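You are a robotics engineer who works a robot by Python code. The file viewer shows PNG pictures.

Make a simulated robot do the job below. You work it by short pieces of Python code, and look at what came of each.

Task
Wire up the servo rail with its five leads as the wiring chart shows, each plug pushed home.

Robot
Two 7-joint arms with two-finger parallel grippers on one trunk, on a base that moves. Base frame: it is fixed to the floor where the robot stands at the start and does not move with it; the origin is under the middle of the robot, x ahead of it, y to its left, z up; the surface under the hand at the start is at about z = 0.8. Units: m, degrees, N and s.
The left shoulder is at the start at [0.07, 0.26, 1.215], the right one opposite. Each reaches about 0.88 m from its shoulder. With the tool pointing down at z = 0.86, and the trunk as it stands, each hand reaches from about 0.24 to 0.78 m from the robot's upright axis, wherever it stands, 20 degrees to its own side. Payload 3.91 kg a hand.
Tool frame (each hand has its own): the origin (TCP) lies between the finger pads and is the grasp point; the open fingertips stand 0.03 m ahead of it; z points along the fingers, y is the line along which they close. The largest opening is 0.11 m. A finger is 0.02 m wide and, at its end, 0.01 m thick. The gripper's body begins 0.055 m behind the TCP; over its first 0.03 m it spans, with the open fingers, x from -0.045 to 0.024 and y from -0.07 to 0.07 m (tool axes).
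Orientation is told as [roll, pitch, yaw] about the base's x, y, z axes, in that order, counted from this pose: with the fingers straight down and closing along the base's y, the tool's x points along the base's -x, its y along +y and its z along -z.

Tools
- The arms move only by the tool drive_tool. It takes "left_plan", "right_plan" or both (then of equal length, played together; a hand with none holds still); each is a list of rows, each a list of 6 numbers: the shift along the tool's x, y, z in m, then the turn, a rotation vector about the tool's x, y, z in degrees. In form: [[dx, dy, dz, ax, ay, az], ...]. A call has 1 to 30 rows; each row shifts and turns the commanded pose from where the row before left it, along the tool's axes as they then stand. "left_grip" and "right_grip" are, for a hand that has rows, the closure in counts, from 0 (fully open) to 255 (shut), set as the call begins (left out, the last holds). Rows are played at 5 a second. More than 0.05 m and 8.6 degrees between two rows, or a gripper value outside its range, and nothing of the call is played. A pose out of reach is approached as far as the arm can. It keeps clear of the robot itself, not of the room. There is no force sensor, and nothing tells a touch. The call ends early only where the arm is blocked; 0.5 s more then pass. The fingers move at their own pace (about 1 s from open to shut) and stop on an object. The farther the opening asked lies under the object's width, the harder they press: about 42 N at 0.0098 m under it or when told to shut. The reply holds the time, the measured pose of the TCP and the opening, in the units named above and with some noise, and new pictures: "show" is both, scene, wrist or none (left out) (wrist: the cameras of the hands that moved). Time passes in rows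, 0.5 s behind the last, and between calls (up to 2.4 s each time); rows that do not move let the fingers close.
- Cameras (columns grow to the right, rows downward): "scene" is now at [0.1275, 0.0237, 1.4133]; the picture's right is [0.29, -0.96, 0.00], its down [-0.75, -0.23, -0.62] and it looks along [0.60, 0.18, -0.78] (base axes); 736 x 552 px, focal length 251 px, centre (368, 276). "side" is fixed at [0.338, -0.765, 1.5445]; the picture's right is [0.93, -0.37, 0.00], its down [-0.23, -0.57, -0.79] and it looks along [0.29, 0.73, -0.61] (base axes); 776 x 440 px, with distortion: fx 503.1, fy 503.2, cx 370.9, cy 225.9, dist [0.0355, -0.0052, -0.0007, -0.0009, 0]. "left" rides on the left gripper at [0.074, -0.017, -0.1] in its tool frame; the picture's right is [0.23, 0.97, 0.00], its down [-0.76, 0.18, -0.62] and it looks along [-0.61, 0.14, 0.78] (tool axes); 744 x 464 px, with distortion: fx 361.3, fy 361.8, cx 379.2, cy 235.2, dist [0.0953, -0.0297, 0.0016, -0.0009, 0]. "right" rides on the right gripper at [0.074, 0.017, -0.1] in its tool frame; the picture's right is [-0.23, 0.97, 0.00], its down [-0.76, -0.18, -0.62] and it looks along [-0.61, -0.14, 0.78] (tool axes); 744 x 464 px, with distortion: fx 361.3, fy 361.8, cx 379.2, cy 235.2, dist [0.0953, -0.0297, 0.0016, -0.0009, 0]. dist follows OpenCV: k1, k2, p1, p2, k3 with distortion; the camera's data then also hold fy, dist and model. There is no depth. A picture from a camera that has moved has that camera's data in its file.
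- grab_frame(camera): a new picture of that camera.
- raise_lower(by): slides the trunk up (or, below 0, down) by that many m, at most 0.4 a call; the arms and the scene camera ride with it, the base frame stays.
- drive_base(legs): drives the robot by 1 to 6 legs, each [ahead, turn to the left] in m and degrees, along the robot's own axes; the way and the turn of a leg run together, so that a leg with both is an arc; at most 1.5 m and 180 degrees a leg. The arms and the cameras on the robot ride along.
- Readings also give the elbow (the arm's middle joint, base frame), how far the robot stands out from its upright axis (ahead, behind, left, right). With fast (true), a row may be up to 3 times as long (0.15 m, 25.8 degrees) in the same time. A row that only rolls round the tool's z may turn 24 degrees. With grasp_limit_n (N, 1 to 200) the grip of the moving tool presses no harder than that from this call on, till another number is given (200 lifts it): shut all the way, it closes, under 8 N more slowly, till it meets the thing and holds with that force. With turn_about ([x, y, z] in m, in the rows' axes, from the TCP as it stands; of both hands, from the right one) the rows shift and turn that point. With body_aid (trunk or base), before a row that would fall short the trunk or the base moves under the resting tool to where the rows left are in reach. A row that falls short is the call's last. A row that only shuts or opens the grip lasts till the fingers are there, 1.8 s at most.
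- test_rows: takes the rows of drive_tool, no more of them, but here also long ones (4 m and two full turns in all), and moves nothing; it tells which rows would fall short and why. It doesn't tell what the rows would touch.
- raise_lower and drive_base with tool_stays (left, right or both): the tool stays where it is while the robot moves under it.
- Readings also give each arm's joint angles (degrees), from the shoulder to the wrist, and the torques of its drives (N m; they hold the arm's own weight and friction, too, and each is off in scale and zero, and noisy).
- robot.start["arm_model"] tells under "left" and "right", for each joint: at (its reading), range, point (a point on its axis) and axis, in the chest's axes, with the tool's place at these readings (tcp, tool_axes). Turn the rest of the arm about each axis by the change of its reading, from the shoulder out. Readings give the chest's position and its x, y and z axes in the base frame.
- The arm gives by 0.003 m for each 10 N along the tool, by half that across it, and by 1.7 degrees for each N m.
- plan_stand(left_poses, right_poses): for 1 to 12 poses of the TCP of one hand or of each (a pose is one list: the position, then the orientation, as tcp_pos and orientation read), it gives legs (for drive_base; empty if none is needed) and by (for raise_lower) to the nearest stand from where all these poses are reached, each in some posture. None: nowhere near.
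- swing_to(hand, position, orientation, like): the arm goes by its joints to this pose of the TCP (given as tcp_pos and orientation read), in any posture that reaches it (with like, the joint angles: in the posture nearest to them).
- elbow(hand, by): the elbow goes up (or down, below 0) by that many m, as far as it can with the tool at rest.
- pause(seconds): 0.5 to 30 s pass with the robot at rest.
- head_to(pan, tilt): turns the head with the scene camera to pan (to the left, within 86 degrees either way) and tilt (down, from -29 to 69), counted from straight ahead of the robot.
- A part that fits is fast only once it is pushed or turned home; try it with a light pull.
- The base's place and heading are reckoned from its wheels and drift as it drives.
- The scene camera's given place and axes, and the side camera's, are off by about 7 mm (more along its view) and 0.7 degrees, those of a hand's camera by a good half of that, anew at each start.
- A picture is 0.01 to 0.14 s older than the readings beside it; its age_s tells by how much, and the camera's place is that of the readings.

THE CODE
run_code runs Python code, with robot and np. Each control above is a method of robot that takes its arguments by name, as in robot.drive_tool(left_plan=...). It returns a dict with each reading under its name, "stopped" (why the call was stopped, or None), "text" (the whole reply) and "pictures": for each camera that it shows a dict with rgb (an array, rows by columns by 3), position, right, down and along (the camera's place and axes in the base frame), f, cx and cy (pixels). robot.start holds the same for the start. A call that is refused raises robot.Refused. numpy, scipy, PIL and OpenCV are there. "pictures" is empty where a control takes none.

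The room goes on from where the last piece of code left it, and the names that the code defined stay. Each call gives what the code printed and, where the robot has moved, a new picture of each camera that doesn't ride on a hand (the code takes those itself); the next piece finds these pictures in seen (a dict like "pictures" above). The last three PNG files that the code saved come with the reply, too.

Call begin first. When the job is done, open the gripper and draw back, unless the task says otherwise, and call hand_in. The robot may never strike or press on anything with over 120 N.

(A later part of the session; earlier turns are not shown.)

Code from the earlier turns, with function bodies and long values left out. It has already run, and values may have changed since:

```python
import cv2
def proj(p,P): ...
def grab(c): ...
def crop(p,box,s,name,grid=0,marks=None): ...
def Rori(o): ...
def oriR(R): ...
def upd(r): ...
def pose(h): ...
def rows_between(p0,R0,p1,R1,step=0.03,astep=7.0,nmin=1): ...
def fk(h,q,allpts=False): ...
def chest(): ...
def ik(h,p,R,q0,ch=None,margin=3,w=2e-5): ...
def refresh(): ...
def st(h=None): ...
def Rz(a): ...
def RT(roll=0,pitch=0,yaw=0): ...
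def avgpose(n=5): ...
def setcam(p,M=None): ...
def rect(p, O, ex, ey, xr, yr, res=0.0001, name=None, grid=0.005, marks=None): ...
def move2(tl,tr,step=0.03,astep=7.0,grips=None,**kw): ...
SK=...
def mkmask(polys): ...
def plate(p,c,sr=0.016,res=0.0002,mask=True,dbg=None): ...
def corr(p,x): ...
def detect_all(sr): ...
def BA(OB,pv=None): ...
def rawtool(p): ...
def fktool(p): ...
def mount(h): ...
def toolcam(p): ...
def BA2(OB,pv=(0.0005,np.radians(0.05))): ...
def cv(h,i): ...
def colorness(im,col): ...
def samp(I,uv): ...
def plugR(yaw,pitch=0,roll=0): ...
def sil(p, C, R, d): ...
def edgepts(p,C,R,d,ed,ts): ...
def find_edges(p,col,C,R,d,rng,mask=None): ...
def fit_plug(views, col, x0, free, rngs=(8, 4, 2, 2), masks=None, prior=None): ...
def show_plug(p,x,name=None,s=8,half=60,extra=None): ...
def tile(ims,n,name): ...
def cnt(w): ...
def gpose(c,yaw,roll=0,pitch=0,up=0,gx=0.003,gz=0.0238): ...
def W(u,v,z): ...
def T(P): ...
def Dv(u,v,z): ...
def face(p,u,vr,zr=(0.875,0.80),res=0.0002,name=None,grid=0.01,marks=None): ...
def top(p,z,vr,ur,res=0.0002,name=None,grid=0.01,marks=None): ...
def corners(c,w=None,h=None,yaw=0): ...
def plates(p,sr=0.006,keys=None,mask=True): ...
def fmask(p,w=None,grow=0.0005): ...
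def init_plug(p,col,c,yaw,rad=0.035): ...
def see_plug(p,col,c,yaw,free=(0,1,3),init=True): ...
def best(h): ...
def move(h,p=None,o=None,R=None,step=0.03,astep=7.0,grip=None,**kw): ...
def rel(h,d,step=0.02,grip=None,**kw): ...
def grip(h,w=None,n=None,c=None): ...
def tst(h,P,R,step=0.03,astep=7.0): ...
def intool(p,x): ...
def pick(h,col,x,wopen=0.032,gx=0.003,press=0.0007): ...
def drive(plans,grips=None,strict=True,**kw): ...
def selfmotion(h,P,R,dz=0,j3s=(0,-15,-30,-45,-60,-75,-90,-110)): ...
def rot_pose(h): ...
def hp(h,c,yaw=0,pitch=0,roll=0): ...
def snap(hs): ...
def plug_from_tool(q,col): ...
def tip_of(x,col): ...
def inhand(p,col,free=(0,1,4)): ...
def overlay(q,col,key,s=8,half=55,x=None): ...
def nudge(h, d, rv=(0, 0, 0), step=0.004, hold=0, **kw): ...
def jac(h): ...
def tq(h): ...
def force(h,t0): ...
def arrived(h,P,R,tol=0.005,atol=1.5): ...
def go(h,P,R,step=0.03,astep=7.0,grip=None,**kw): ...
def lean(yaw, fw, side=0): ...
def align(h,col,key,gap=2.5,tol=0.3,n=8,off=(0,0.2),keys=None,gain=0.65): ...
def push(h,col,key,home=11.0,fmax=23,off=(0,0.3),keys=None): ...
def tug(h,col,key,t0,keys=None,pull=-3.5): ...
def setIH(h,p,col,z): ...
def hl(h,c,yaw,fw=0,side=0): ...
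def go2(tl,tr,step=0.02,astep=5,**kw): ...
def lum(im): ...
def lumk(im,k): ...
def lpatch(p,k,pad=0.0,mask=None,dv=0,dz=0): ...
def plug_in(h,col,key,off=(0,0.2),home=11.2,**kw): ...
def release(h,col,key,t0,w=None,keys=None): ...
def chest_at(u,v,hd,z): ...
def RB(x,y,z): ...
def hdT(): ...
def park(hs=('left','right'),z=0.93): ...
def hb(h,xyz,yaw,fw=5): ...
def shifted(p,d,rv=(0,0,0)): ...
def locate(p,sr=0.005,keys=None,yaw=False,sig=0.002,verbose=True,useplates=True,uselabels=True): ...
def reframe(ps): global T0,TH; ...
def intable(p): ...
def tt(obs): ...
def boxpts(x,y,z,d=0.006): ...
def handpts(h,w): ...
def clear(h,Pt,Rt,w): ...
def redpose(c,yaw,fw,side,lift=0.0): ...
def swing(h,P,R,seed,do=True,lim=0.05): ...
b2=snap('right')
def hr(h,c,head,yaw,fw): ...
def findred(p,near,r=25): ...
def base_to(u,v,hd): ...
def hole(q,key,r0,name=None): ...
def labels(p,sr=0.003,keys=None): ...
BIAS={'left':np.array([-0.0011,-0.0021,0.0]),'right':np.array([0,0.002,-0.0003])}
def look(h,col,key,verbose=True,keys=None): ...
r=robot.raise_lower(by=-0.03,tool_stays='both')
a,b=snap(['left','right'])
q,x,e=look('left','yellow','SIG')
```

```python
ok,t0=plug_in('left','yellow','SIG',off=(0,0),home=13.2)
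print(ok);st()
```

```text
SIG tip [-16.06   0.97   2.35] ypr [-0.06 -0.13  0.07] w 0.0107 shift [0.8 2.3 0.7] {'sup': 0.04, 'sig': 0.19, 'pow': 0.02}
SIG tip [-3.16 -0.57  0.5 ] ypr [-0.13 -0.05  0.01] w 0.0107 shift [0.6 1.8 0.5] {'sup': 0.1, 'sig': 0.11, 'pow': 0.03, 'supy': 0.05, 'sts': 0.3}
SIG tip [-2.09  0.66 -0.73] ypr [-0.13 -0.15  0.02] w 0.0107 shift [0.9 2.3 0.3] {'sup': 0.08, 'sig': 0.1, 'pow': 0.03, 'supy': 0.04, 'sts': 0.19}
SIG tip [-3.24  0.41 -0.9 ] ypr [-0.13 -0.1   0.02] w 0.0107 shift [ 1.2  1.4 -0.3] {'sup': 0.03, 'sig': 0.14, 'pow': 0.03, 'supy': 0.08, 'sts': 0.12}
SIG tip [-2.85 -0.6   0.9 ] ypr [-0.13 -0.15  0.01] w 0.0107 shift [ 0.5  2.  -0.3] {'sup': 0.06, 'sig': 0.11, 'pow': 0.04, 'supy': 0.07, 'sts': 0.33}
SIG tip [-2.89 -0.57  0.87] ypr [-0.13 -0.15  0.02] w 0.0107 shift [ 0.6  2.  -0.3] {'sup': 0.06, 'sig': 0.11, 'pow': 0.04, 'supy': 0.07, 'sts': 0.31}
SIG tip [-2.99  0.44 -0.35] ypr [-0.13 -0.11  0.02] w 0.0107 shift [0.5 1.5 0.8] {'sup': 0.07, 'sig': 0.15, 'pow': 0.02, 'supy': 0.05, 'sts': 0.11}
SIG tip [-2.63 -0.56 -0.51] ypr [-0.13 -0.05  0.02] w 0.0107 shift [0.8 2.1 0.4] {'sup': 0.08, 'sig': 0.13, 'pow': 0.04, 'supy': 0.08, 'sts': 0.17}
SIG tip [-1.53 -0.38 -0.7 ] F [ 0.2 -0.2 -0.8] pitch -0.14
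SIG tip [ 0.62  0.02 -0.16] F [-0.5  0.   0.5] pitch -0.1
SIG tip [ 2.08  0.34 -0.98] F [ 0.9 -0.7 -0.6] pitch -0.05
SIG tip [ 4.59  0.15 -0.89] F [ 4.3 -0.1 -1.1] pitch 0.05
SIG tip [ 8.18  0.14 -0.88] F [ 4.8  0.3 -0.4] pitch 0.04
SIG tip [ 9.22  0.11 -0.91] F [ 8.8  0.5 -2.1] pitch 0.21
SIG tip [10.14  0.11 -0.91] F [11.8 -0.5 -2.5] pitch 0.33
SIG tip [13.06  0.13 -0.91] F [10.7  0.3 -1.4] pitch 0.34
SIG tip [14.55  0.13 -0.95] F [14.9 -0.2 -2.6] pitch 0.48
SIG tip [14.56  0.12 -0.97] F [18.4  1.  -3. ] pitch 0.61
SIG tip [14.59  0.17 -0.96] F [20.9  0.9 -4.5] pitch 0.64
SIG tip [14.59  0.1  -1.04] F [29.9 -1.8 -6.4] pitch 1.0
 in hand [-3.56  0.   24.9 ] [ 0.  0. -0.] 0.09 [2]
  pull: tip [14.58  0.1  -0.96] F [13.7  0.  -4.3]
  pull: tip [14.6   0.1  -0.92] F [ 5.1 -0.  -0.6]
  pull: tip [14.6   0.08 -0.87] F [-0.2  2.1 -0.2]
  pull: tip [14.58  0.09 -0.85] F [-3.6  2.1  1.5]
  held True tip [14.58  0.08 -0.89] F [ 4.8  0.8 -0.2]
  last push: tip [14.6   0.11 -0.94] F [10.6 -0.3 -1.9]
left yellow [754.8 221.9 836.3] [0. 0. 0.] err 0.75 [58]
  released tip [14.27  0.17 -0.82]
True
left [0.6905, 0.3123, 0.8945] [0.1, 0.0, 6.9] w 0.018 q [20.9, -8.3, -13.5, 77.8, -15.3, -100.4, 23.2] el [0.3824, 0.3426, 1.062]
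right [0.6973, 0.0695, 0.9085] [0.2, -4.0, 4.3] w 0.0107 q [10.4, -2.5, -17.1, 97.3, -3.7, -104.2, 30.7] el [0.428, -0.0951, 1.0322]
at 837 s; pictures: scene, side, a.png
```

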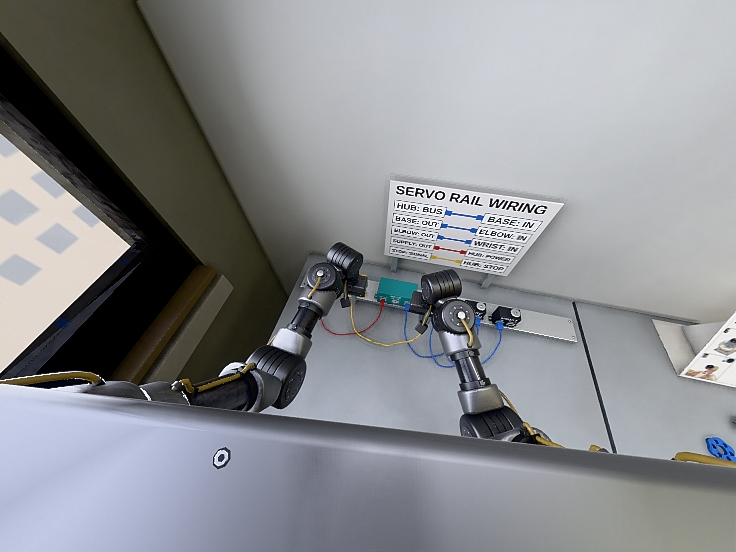

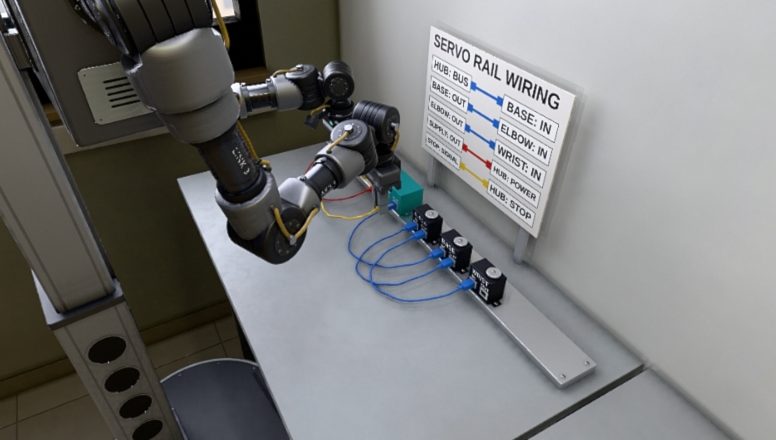

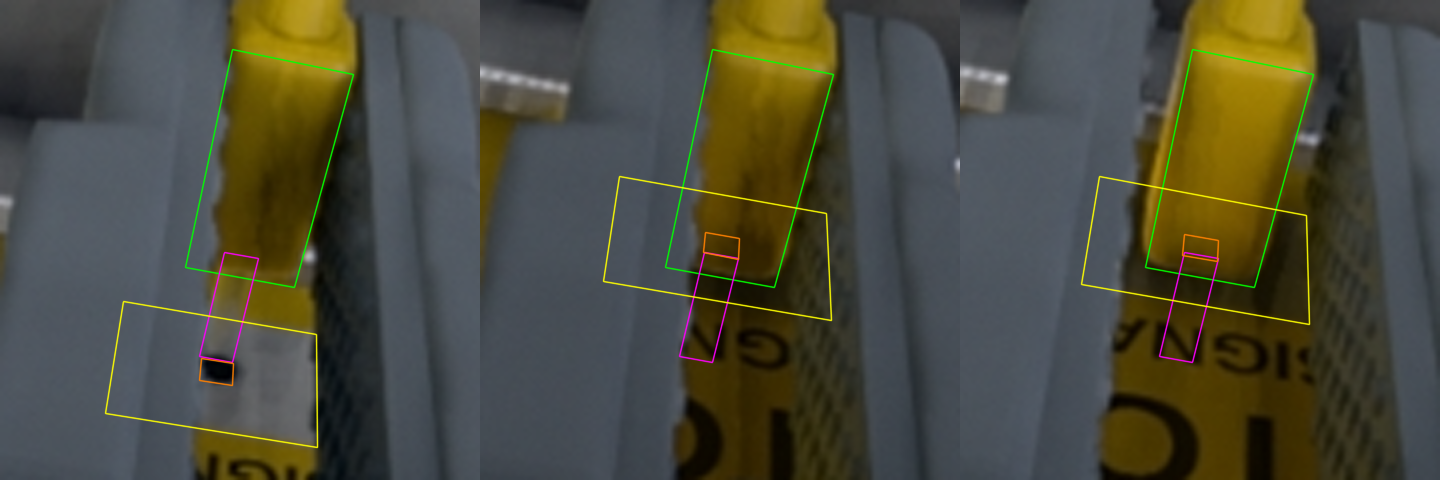

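```python
rel('left',[-0.03,0,0.012])
go('left',W(0.66,0.34,0.915),lean(8,12))
print(hdT())
r=robot.drive_base(legs=[[0,16-hdT()]],tool_stays='both');upd(r);print(r['stopped'],hdT())
st()
a,b=snap(['left','right'])
qa=locate(a);qb=locate(b)
tile([a['rgb'],b['rgb']],2,'a')
```

```text
7.395021772026999
None 15.895021772026999
left [0.6187, 0.4214, 0.9113] [-1.8, -12.1, 14.9] w 0.018 q [11.5, -4.8, -8.8, 94.9, -16.3, -95.1, 17.1] el [0.2841, 0.3634, 1.0326]
right [0.6956, 0.0721, 0.9093] [0.4, -4.3, 4.4] w 0.0107 q [4.7, 0.6, -9.5, 105.1, -1.1, -105.6, 29.1] el [0.4293, -0.098, 1.0248]
left shift(uvz mm) [ 0.35 -3.09 -0.4 ] rot [ 0.03  0.   -0.06] {'sig': 0.04, 'supy': 0.15, 'sts': 0.06}
right shift(uvz mm) [-0.57  1.73 -0.43] rot [-0.04 -0.   -0.06] {'HST': 0.04, 'pow': 0.16, 'hst': 0.03, 'bus': 0.36, 'eout': 0.05, 'bin': 0.11, 'bout': 0.08, 'win': 0.13, 'wout': 0.91}
at 843 s; pictures: scene, side, a.png
```

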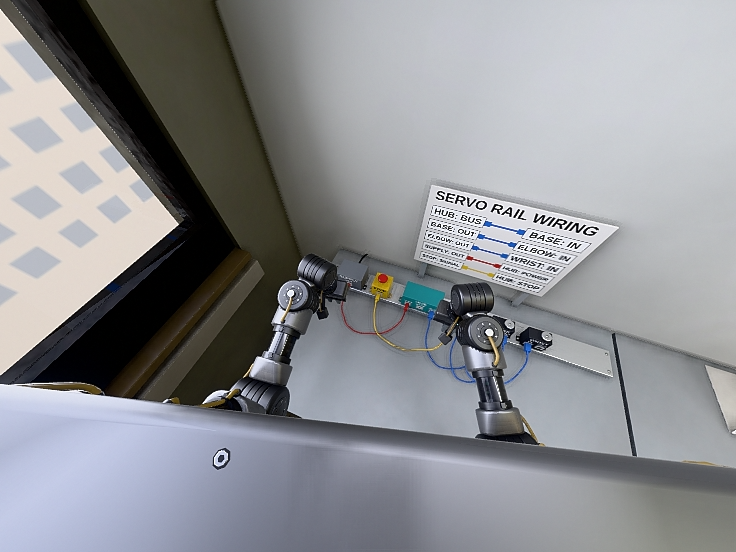

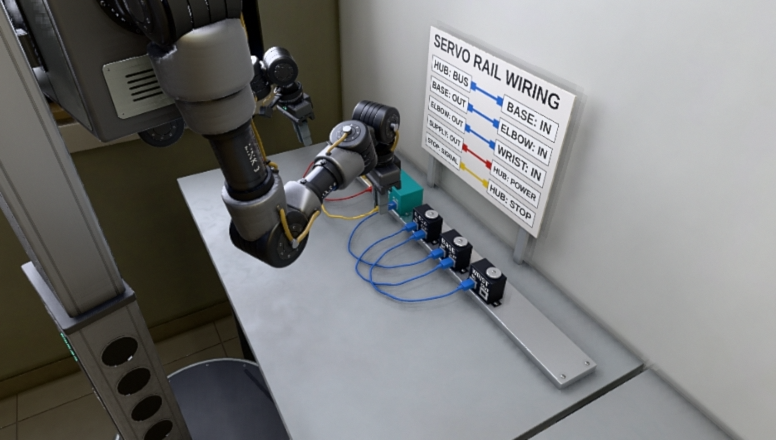

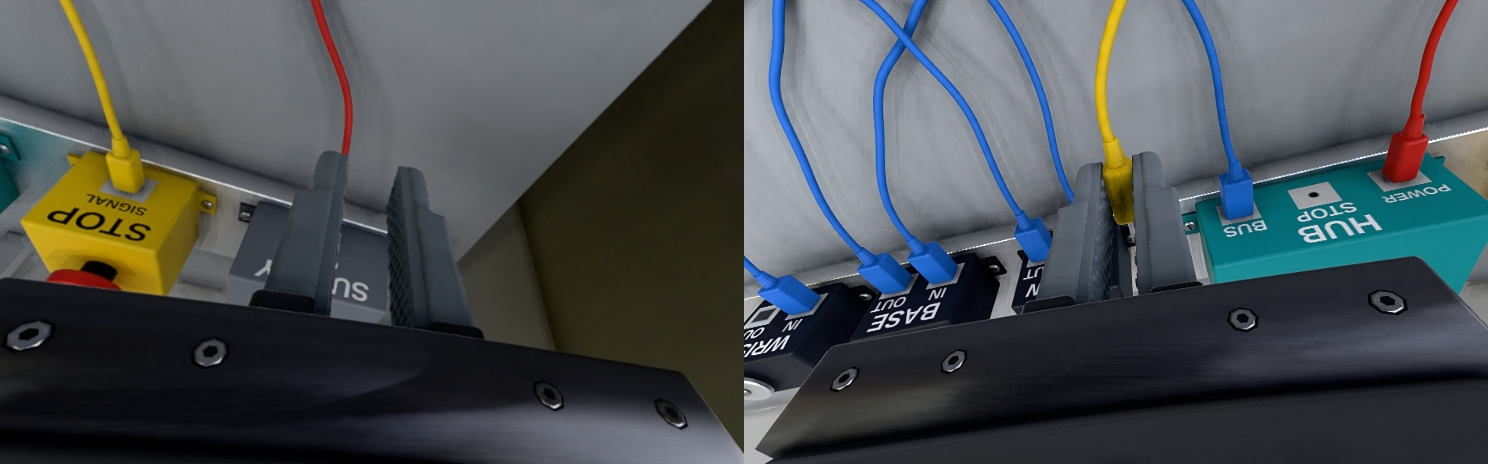

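```python
go('right',*hp('right',[0.712,SK['HST'][1],0.878]))
go('right',*hp('right',[0.720,SK['HST'][1],0.855]))
go('right',*hp('right',[0.726,SK['HST'][1],0.838]))
q,x,e=look('right','yellow','HST')
inhand(q,'yellow',(0,))
tile([overlay(q,'yellow','HST',4,70)],1,'a')
tile([q['rgb']],1,'b')
st()
```

```text
HST tip [-16.98   1.19   2.09] ypr [ 0.01 -0.11 -0.5 ] w 0.0107 shift [-0.9 -1.9 -0.3] {'pow': 0.11, 'ein': 0.26, 'eout': 0.09}
 in hand [-2.98  0.   24.4 ] [-0.  0.  0.] 0.04 [3]
left [0.6185, 0.4219, 0.9099] [-1.8, -12.0, 14.9] w 0.018 q [11.5, -4.8, -8.8, 95.0, -16.3, -95.1, 17.0] el [0.2836, 0.3658, 1.0341]
right [0.7107, 0.1714, 0.8629] [-0.5, -0.1, 6.9] w 0.0107 q [15.6, -4.7, -17.8, 81.1, -0.3, -97.6, 34.9] el [0.4759, -0.033, 1.043]
at 846 s; pictures: scene, side, a.png, b.png
```

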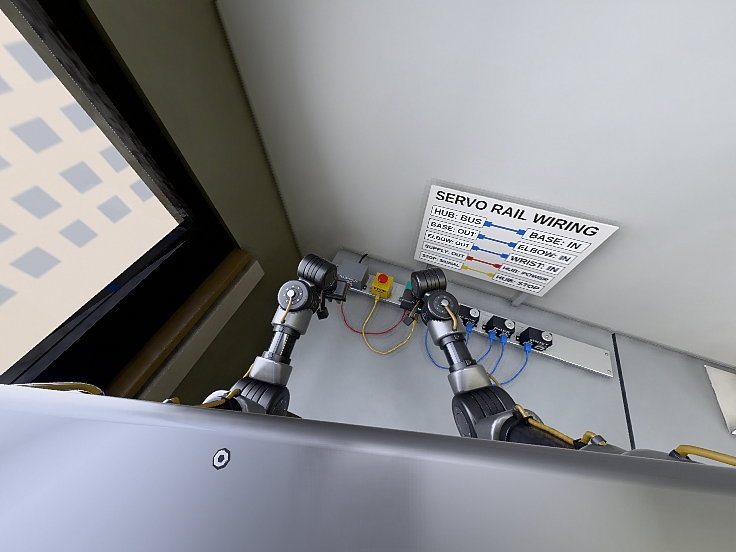

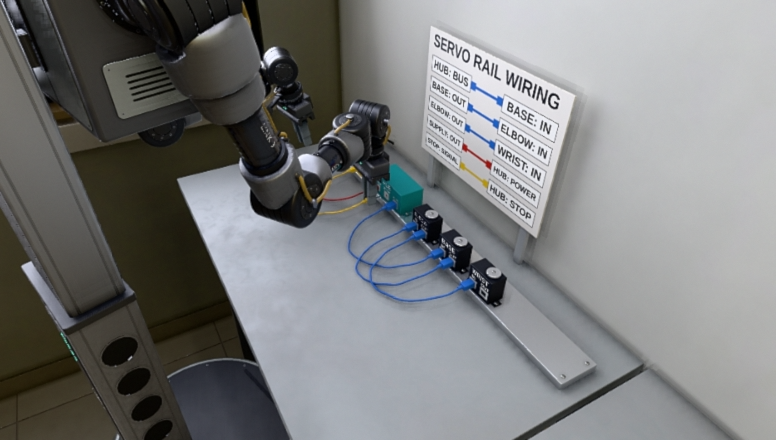

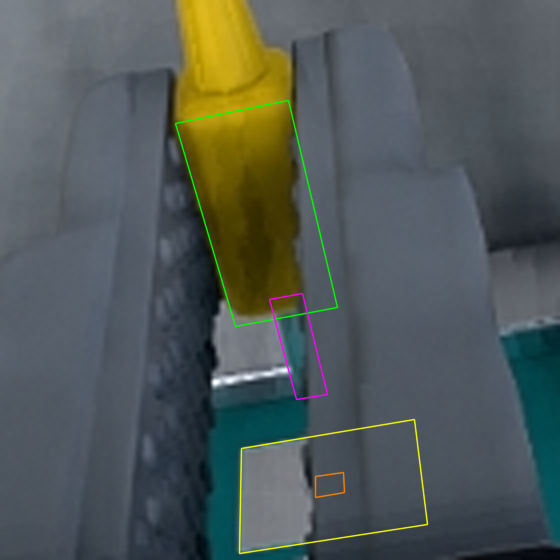

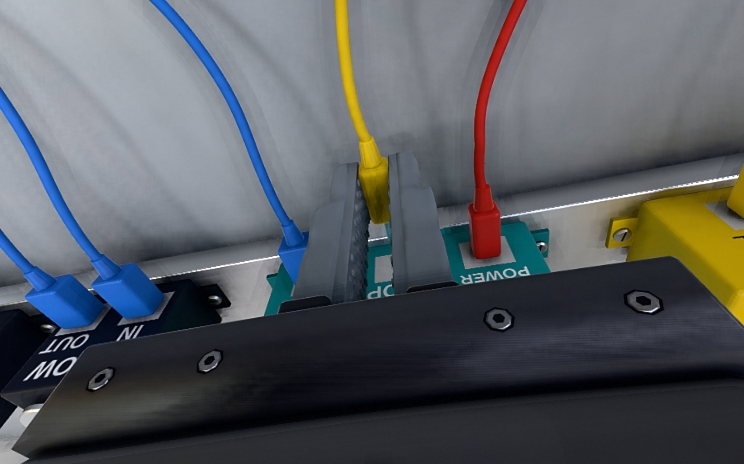

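```python
ok,t0=plug_in('right','yellow','HST',off=(0,-0.2),home=13.6)
print(ok);st()
```

```text
HST tip [-17.02   1.32   2.16] ypr [ 0.01 -0.12 -0.5 ] w 0.0107 shift [-0.9 -1.9 -0.3] {'pow': 0.11, 'ein': 0.25, 'eout': 0.09}
HST tip [-1.62 -0.49 -0.3 ] ypr [-0.1   0.09 -0.17] w 0.0107 shift [-0.5 -1.9 -0.5] {'pow': 0.08, 'hst': 0.14, 'bus': 0.43, 'ein': 0.05, 'eout': 0.08}
HST tip [-2.89  0.07 -0.37] ypr [-0.09  0.17 -0.16] w 0.0107 shift [-0.1 -1.3 -0.2] {'pow': 0.09, 'hst': 0.12, 'bus': 0.47, 'ein': 0.05, 'eout': 0.09}
HST tip [-1.45 -0.42 -0.55] F [-0.1 -0.5  0.5] pitch 0.11
HST tip [-0.11 -0.1  -0.06] F [-0.  -0.1  0.3] pitch 0.1
HST tip [ 2.32  0.02 -0.14] F [ 0.1 -1.2  0. ] pitch 0.11
HST tip [ 4.48  0.   -0.2 ] F [ 4.  -1.4 -0.3] pitch 0.38
HST tip [ 7.29  0.02 -0.18] F [ 4.3 -1.8 -1.3] pitch 0.25
HST tip [ 8.63  0.04 -0.24] F [ 7.2 -1.  -2.8] pitch 0.27
HST tip [ 9.99  0.07 -0.23] F [10.6  0.2 -2.6] pitch 0.57
HST tip [13.55  0.07 -0.29] F [ 8.6  0.1 -2.9] pitch 0.45
HST tip [13.92  0.09 -0.31] F [13.3 -1.2 -1.6] pitch 0.64
HST tip [13.96  0.09 -0.38] F [17.2 -2.7 -0.7] pitch 0.85
HST tip [13.96  0.09 -0.38] F [22.  -3.2 -2. ] pitch 1.04
HST tip [13.99  0.09 -0.44] F [24.9 -2.6 -3.6] pitch 1.14
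 in hand [-3.19 -0.   24.4 ] [-0.  0.  0.] 0.01 [3]
  pull: tip [13.94  0.08 -0.33] F [12.5 -2.2 -0.4]
  pull: tip [13.92  0.08 -0.29] F [ 5.9 -2.1 -1.4]
  pull: tip [13.96  0.06 -0.3 ] F [ 1.5 -0.9 -1.8]
  pull: tip [13.94  0.06 -0.28] F [-1.5 -1.4 -0.3]
  pull: tip [13.98  0.06 -0.27] F [-3.3 -2.1 -0.4]
  pull: tip [13.9   0.05 -0.23] F [-4.7 -2.8 -1.6]
  held True tip [13.89  0.05 -0.26] F [-1.2 -1.4 -0.6]
  last push: tip [13.94  0.05 -0.36] F [ 8.1 -2.8 -1.3]
right yellow [753.6  79.3 836.8] [0. 0. 0.] err 0.33 [44]
  released tip [12.98 -0.04 -0.16]
True
left [0.6194, 0.4208, 0.9103] [-1.6, -12.0, 14.9] w 0.018 q [11.5, -4.8, -8.7, 94.9, -16.3, -95.1, 17.0] el [0.2815, 0.3659, 1.0374]
right [0.7104, 0.169, 0.8936] [0.2, 0.2, 7.2] w 0.0176 q [15.5, -5.1, -16.7, 86.8, -0.4, -103.0, 33.6] el [0.4735, -0.0328, 1.0427]
at 881 s; pictures: scene, side, a.png
```

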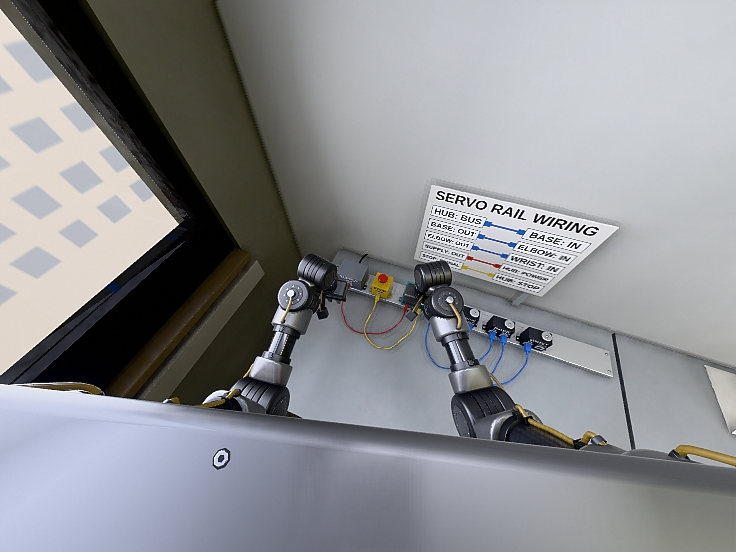

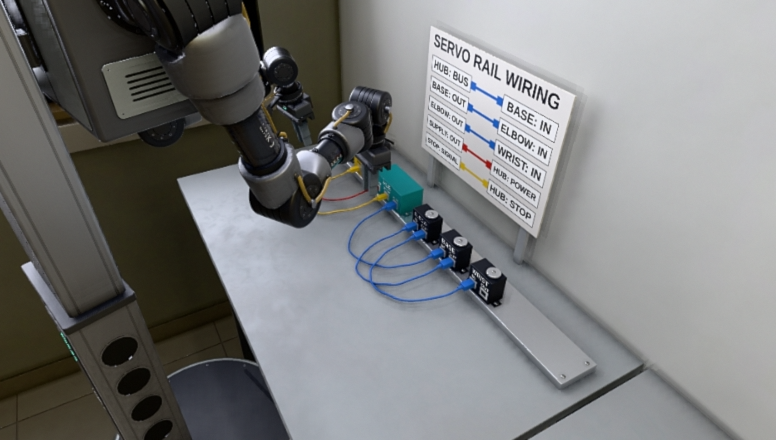

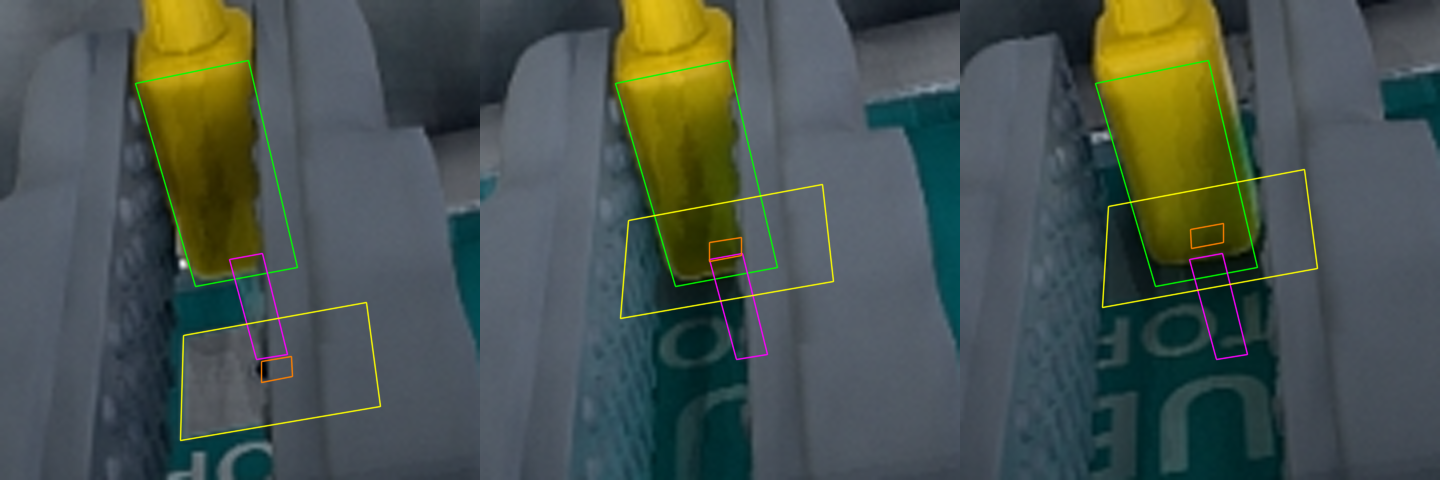

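```python
rel('right',[-0.03,0,0.015])
go('right',W(0.69,0.075,0.945),lean(-20,12))
grip('right',0.11)
go('right',W(0.72,0.085,0.95),lean(-60,5))
go('right',W(0.747,0.09,0.95),lean(-90,0))
b=snap('right');qb=locate(b,0.008)
print(T(b['position']) if 'position' in b else b.keys())
def zoom(q,keys,s=6,r=32):
    out=[]
    for k in keys:
        uv=proj(q,W(SK[k][0]-0.006,SK[k][1],SK[k][2])).ravel()
        M=np.array([[s,0,-(uv[0]-r)*s],[0,s,-(uv[1]-r)*s]],float)
        im=cv2.warpAffine(q['rgb'],M,(2*r*s,2*r*s),flags=cv2.INTER_CUBIC);im=np.ascontiguousarray(im)
        cv2.putText(im,k,(5,22),0,0.7,(255,255,255),2);out.append(im)
    return out
tile([b['rgb']],1,'a');tile(zoom(qb or b,['POW','HST','BUS'],7,36),3,'b');st()
```

```text
nothing to locate by
[0.7629 0.1635 1.0509]
left [0.6193, 0.4208, 0.9103] [-1.6, -12.0, 14.9] w 0.018 q [11.5, -4.8, -8.8, 95.0, -16.3, -95.1, 17.0] el [0.2816, 0.3647, 1.0373]
right [0.7339, 0.1855, 0.9501] [0.2, 0.0, -83.0] w 0.1102 q [24.4, -1.5, -29.6, 87.0, 29.4, -111.5, 106.2] el [0.5297, -0.0259, 1.0633]
at 888 s; pictures: scene, side, a.png, b.png
```

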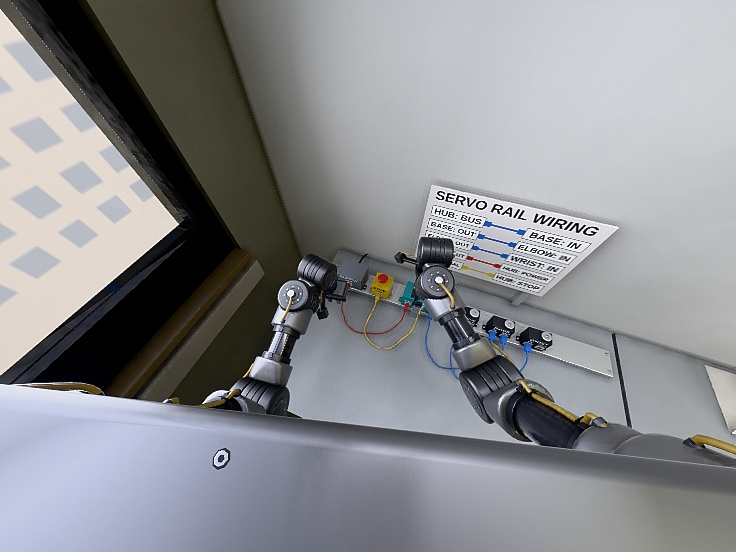

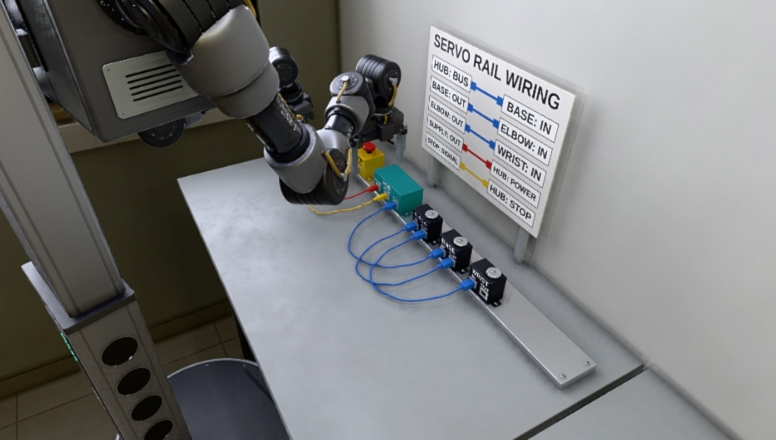

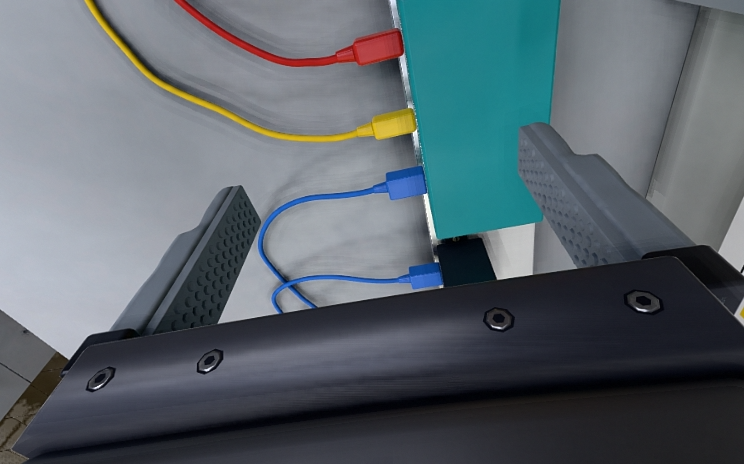

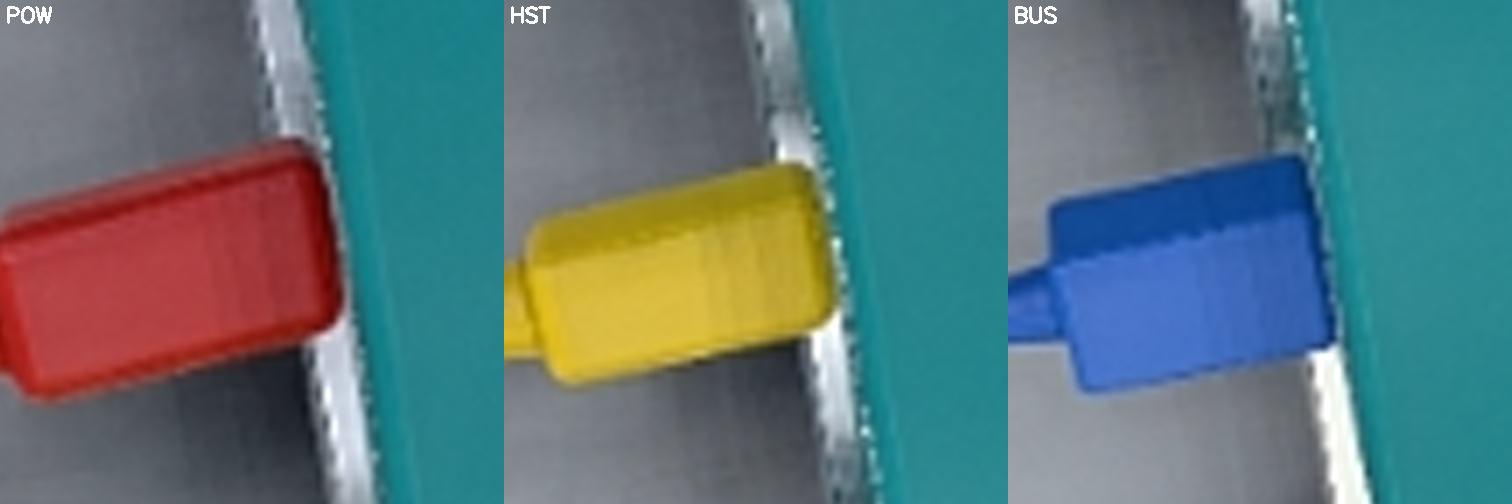

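```python
go('right',W(0.745,-0.075,0.95),lean(-90,0))
b1=snap('right')
go('right',W(0.745,-0.19,0.95),lean(-90,0))
b2=snap('right')
print(T(b1['position']),T(b2['position']))
tile([b1['rgb'],b2['rgb']],2,'a');tile(zoom(b1,['EIN','EOUT'],6,36)+zoom(b2,['BIN','BOUT','WIN'],6,36),3,'b');st()
```

```text
!! ['right hand out of reach, approached as far as the arm can: row 6 (row 6: joint 6 at its end (1 is at the shoulder); short by 0.006 m and 0.0 degrees)']
Traceback (most recent call last):
  File "code114", line 1, in <module>
    go('right',W(0.745,-0.075,0.95),lean(-90,0))
    ~~^^^^^^^^^^^^^^^^^^^^^^^^^^^^^^^^^^^^^^^^^^
  File "code41", line 10, in go
    r=move(h,P,R=R,step=step*f,astep=astep*f,grip=grip,**kw);arrived(h,P,R)
  File "code24", line 11, in move
    r=drive({h:rows[i:i+30]},{h:grip} if grip is not None else None,**kw)
  File "code29", line 13, in drive
    if strict: raise RuntimeError('fell short or stopped')
               ^^^^^^^^^^^^^^^^^^^^^^^^^^^^^^^^^^^^^^^^^^^
RuntimeError: fell short or stopped
at 889 s; pictures: scene, side
```

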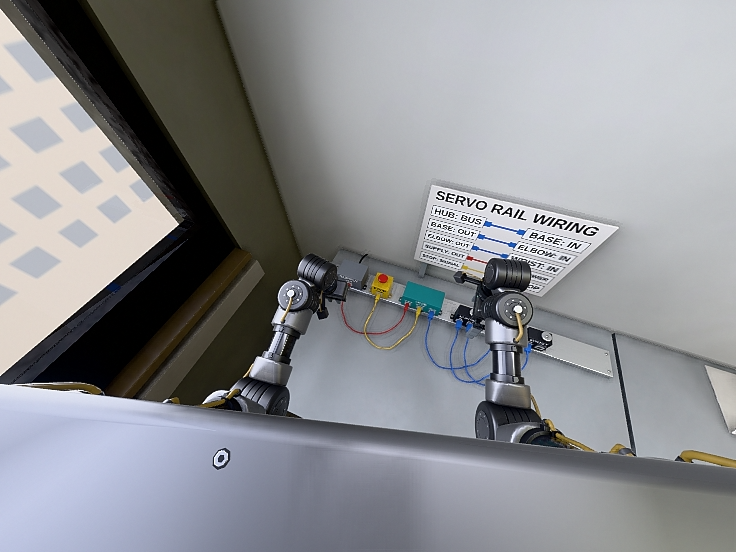

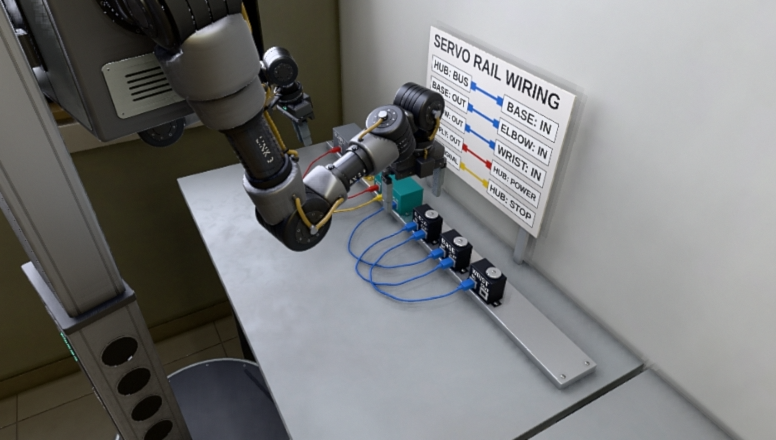

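```python
st()
go('right',W(0.765,-0.075,0.955),lean(-90,12))
b1=snap('right')
go('right',W(0.765,-0.19,0.955),lean(-90,12))
b2=snap('right')
print(T(b1['position']),T(b2['position']))
tile([b1['rgb'],b2['rgb']],2,'a');tile(zoom(b1,['EIN','EOUT'],6,36)+zoom(b2,['BIN','BOUT','WIN'],6,36),3,'b');st()
```

```text
left [0.6191, 0.4209, 0.9104] [-1.6, -12.1, 14.9] w 0.018 q [11.5, -4.8, -8.8, 94.9, -16.3, -95.1, 17.1] el [0.2816, 0.3647, 1.0373]
right [0.7494, 0.0229, 0.9492] [0.2, 0.2, -83.0] w 0.1102 q [12.1, 0.1, 2.4, 103.2, -0.7, -115.0, 104.2] el [0.4733, -0.0754, 1.0362]
[ 0.7615 -0.0016  1.0551] [ 0.7617 -0.1172  1.0577]
left [0.6194, 0.4205, 0.9104] [-1.6, -12.0, 14.9] w 0.018 q [11.5, -4.8, -8.8, 94.9, -16.3, -95.1, 17.1] el [0.2816, 0.3647, 1.0373]
right [0.7873, -0.0908, 0.9548] [12.0, -0.2, -83.2] w 0.1102 q [7.9, 2.6, 18.8, 108.7, 0.9, -105.0, 86.2] el [0.4522, -0.1134, 1.0271]
at 893 s; pictures: scene, side, a.png, b.png
```

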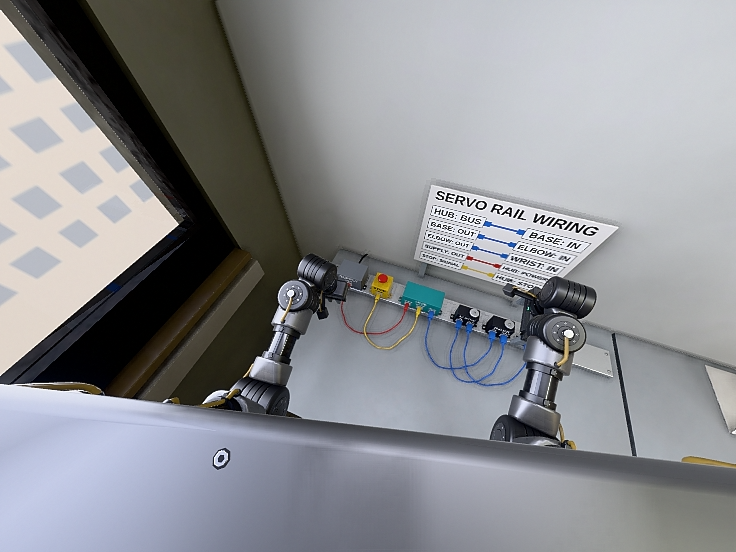

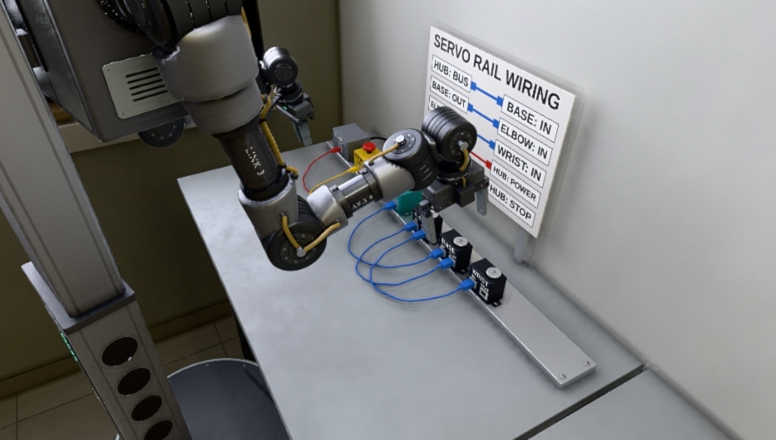

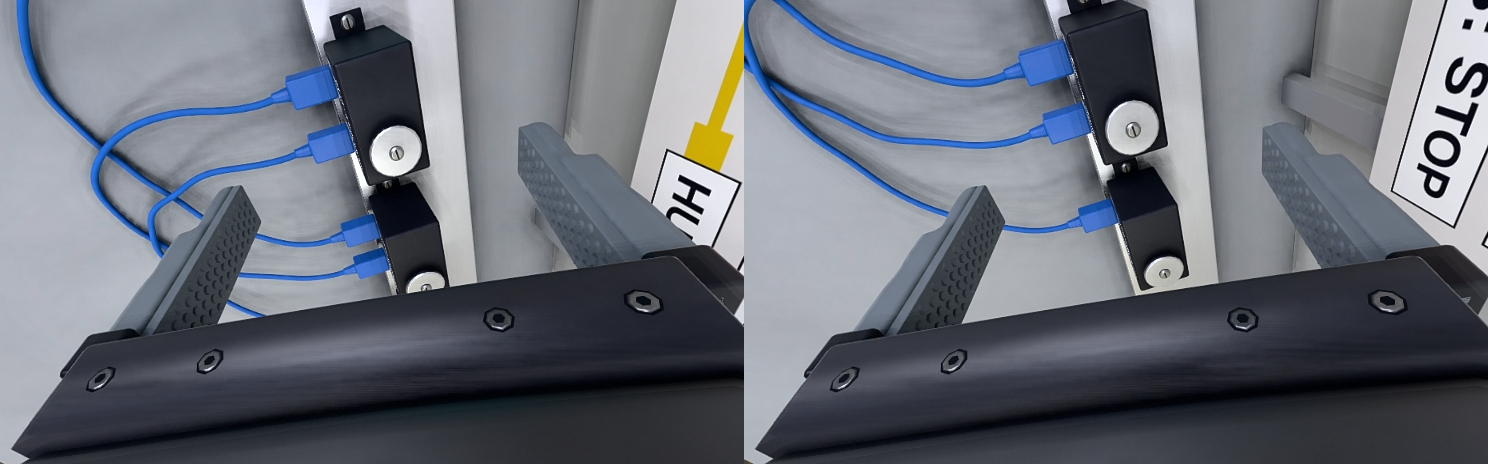

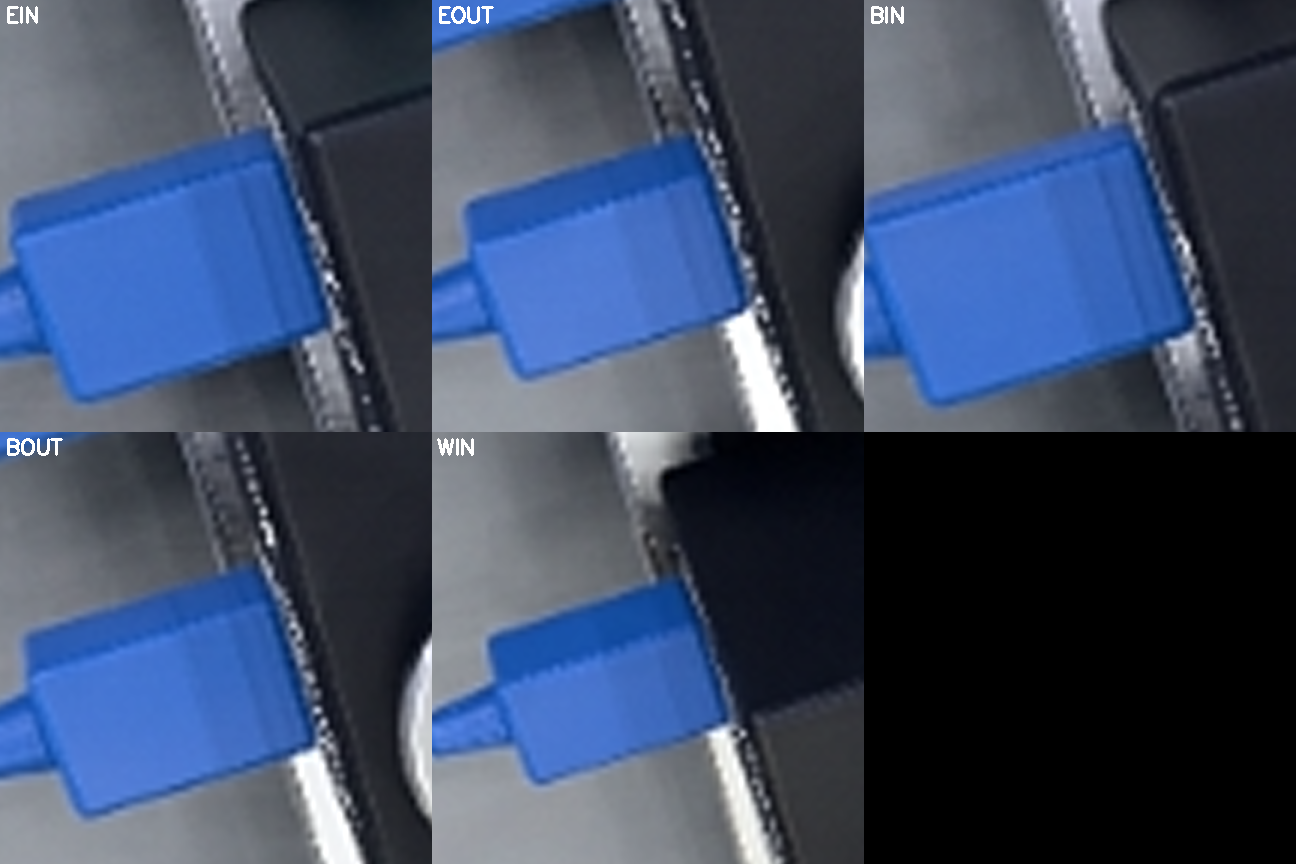

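```python
go('right',W(0.70,-0.17,0.96),lean(-50,18))
go('right',W(0.67,-0.14,0.95),lean(0,25))
go('left',W(0.66,0.33,0.945),lean(25,15))
grip('left',0.11)
r=robot.drive_base(legs=[[0,5-hdT()]],tool_stays='both');upd(r);print(r['stopped'],hdT())
go('left',W(0.72,0.28,0.965),lean(70,14))
go('left',W(0.767,0.255,0.965),lean(90,12))
a1=snap('left');print(T(a1['position']))
tile([a1['rgb']],1,'a');tile(zoom(a1,['SIG','SUP'],7,36),2,'b');st()
```

```text
None 4.995021772026998
clock: 904.3
left_tcp_pos: [0.7316, 0.3483, 0.9687]
left_orientation: [-12.1, 0.1, 96.9]
left_gripper_width: 0.1095
left_joint angles: [23.4, -2.0, -20.9, 90.0, 17.0, -101.3, 89.1]
left_joint torques: [16.91, -2.6, -0.13, 6.03, 0.06, 0.31, -0.12]
left_elbow: [0.3988, 0.373, 1.0604]
right_tcp_pos: [0.684, -0.0523, 0.9485]
right_orientation: [0.3, -24.9, 6.5]
right_gripper_width: 0.1102
right_joint angles: [-4.3, 1.3, 0.8, 120.1, -28.6, -91.1, 33.5]
right_joint torques: [7.12, -0.11, 0.71, 3.46, 0.18, 0.22, 0.04]
right_elbow: [0.3352, -0.1563, 1.0206]
left joints allow a turn about the tool's z of: [110.0, -120.0]
trunk travel left (down, up): [-0.909, 0.031]
robot x, y, heading: [0.2101, 0.0943, 11.9]
stands out: [0.638, 0.284, 0.323, 0.323]
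chest position: [0.2068, 0.091, 1.3979]
chest axes: [[0.978, 0.2085, -0.0003], [-0.2085, 0.978, 0.0003], [0.0004, -0.0003, 1.0]]
head pan, tilt: [5.0, 55.0]
Traceback (most recent call last):
  File "code116", line 7, in <module>
    go('left',W(0.767,0.255,0.965),lean(90,12))
    ~~^^^^^^^^^^^^^^^^^^^^^^^^^^^^^^^^^^^^^^^^^
  File "code41", line 10, in go
    r=move(h,P,R=R,step=step*f,astep=astep*f,grip=grip,**kw);arrived(h,P,R)
                                                             ~~~~~~~^^^^^^^
  File "code41", line 4, in arrived
    if d>tol or a>atol: print(ST['text']);raise RuntimeError('%s not there: %.4f m %.1f deg'%(h,d,a))
                                          ^^^^^^^^^^^^^^^^^^^^^^^^^^^^^^^^^^^^^^^^^^^^^^^^^^^^^^^^^^^
RuntimeError: left not there: 0.0052 m 0.1 deg
at 904 s; pictures: scene, side
```

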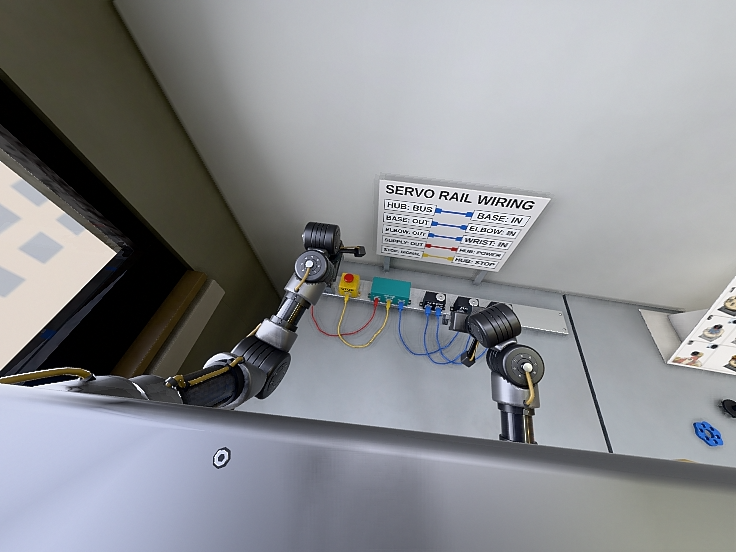

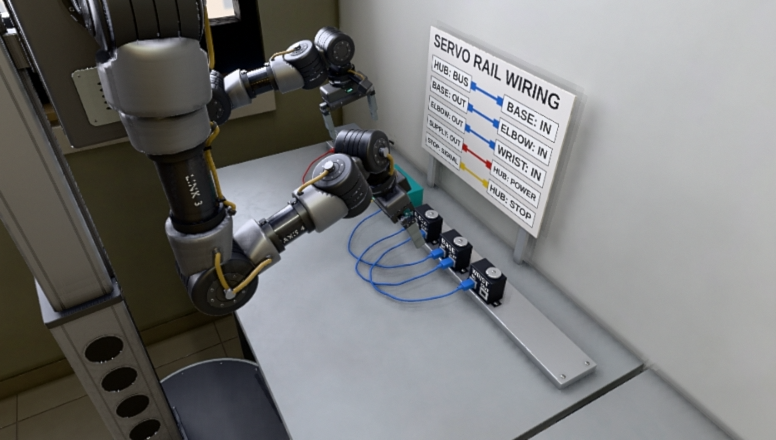

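```python
a1=snap('left');print(T(a1['position']))
tile([a1['rgb']],1,'a');tile(zoom(a1,['SIG','SUP'],7,36),2,'b');st()
```

```text
[0.7574 0.1842 1.0616]
left [0.7314, 0.3486, 0.9687] [-12.2, 0.1, 96.8] w 0.1095 q [23.3, -2.0, -20.8, 90.1, 16.9, -101.3, 89.0] el [0.3983, 0.3719, 1.0637]
right [0.6838, -0.0522, 0.9486] [0.3, -24.9, 6.5] w 0.1102 q [-4.3, 1.3, 0.8, 120.1, -28.6, -91.1, 33.5] el [0.3352, -0.1563, 1.0206]
at 905 s; pictures: scene, side, a.png, b.png
```

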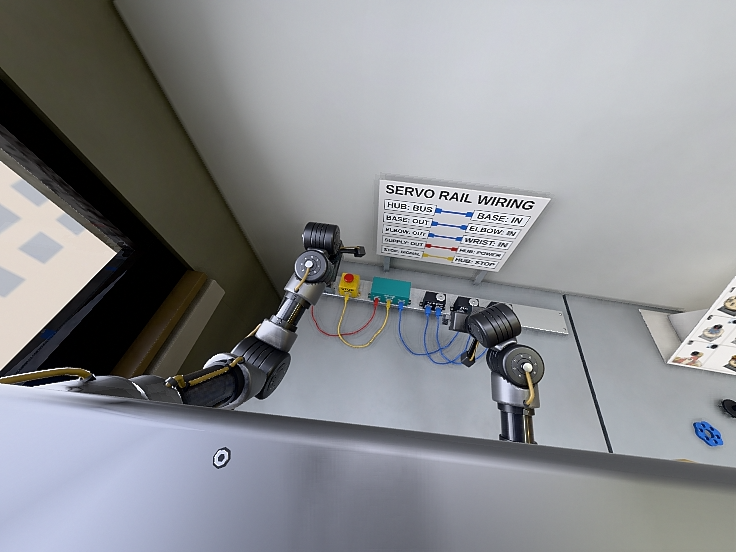

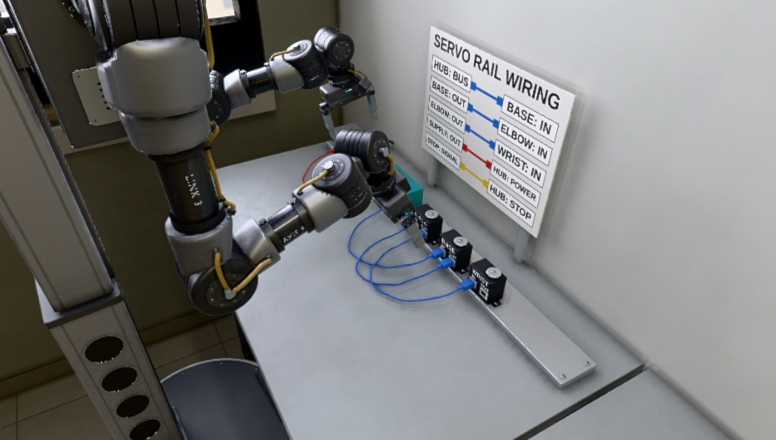

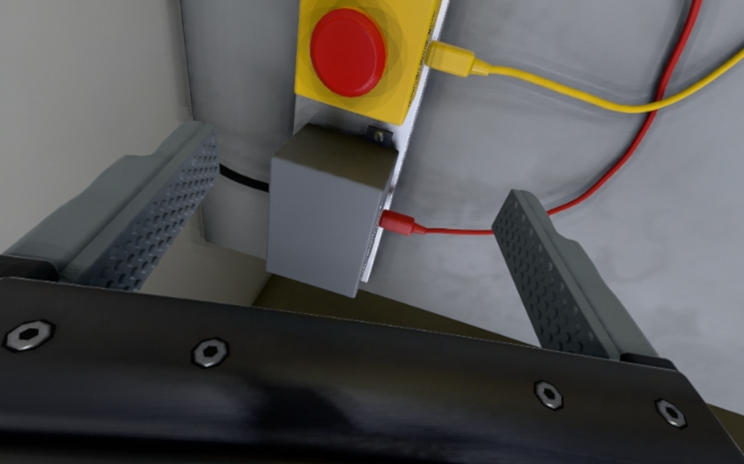

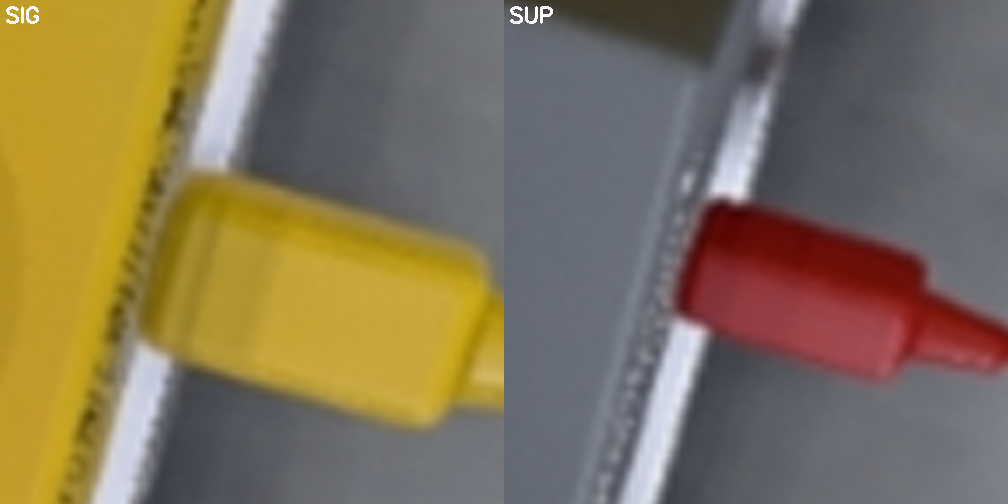

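```python
go('left',W(0.71,0.29,0.965),lean(60,20))
go('left',W(0.66,0.27,0.95),lean(0,27))
a=snap('left');b=snap('right')
go2((W(0.60,0.25,0.945),lean(0,30)),(W(0.62,-0.14,0.945),lean(0,30)))
a2,b2=snap(['left','right'])
tile([np.ascontiguousarray(x['rgb'][::-1,::-1]) for x in (a,b,a2,b2)],2,'a');st()
```

```text
left [0.5673, 0.3275, 0.9443] [0.2, -30.0, 7.1] w 0.1095 q [3.7, 24.9, -41.6, 123.1, -12.6, -85.7, 55.5] el [0.2342, 0.5051, 1.0497]
right [0.6353, -0.0597, 0.9459] [-0.1, -30.2, 6.8] w 0.1102 q [-8.5, 21.4, -16.9, 127.2, -31.4, -84.6, 62.3] el [0.3336, -0.28, 1.0443]
at 912 s; pictures: scene, side, a.png
```

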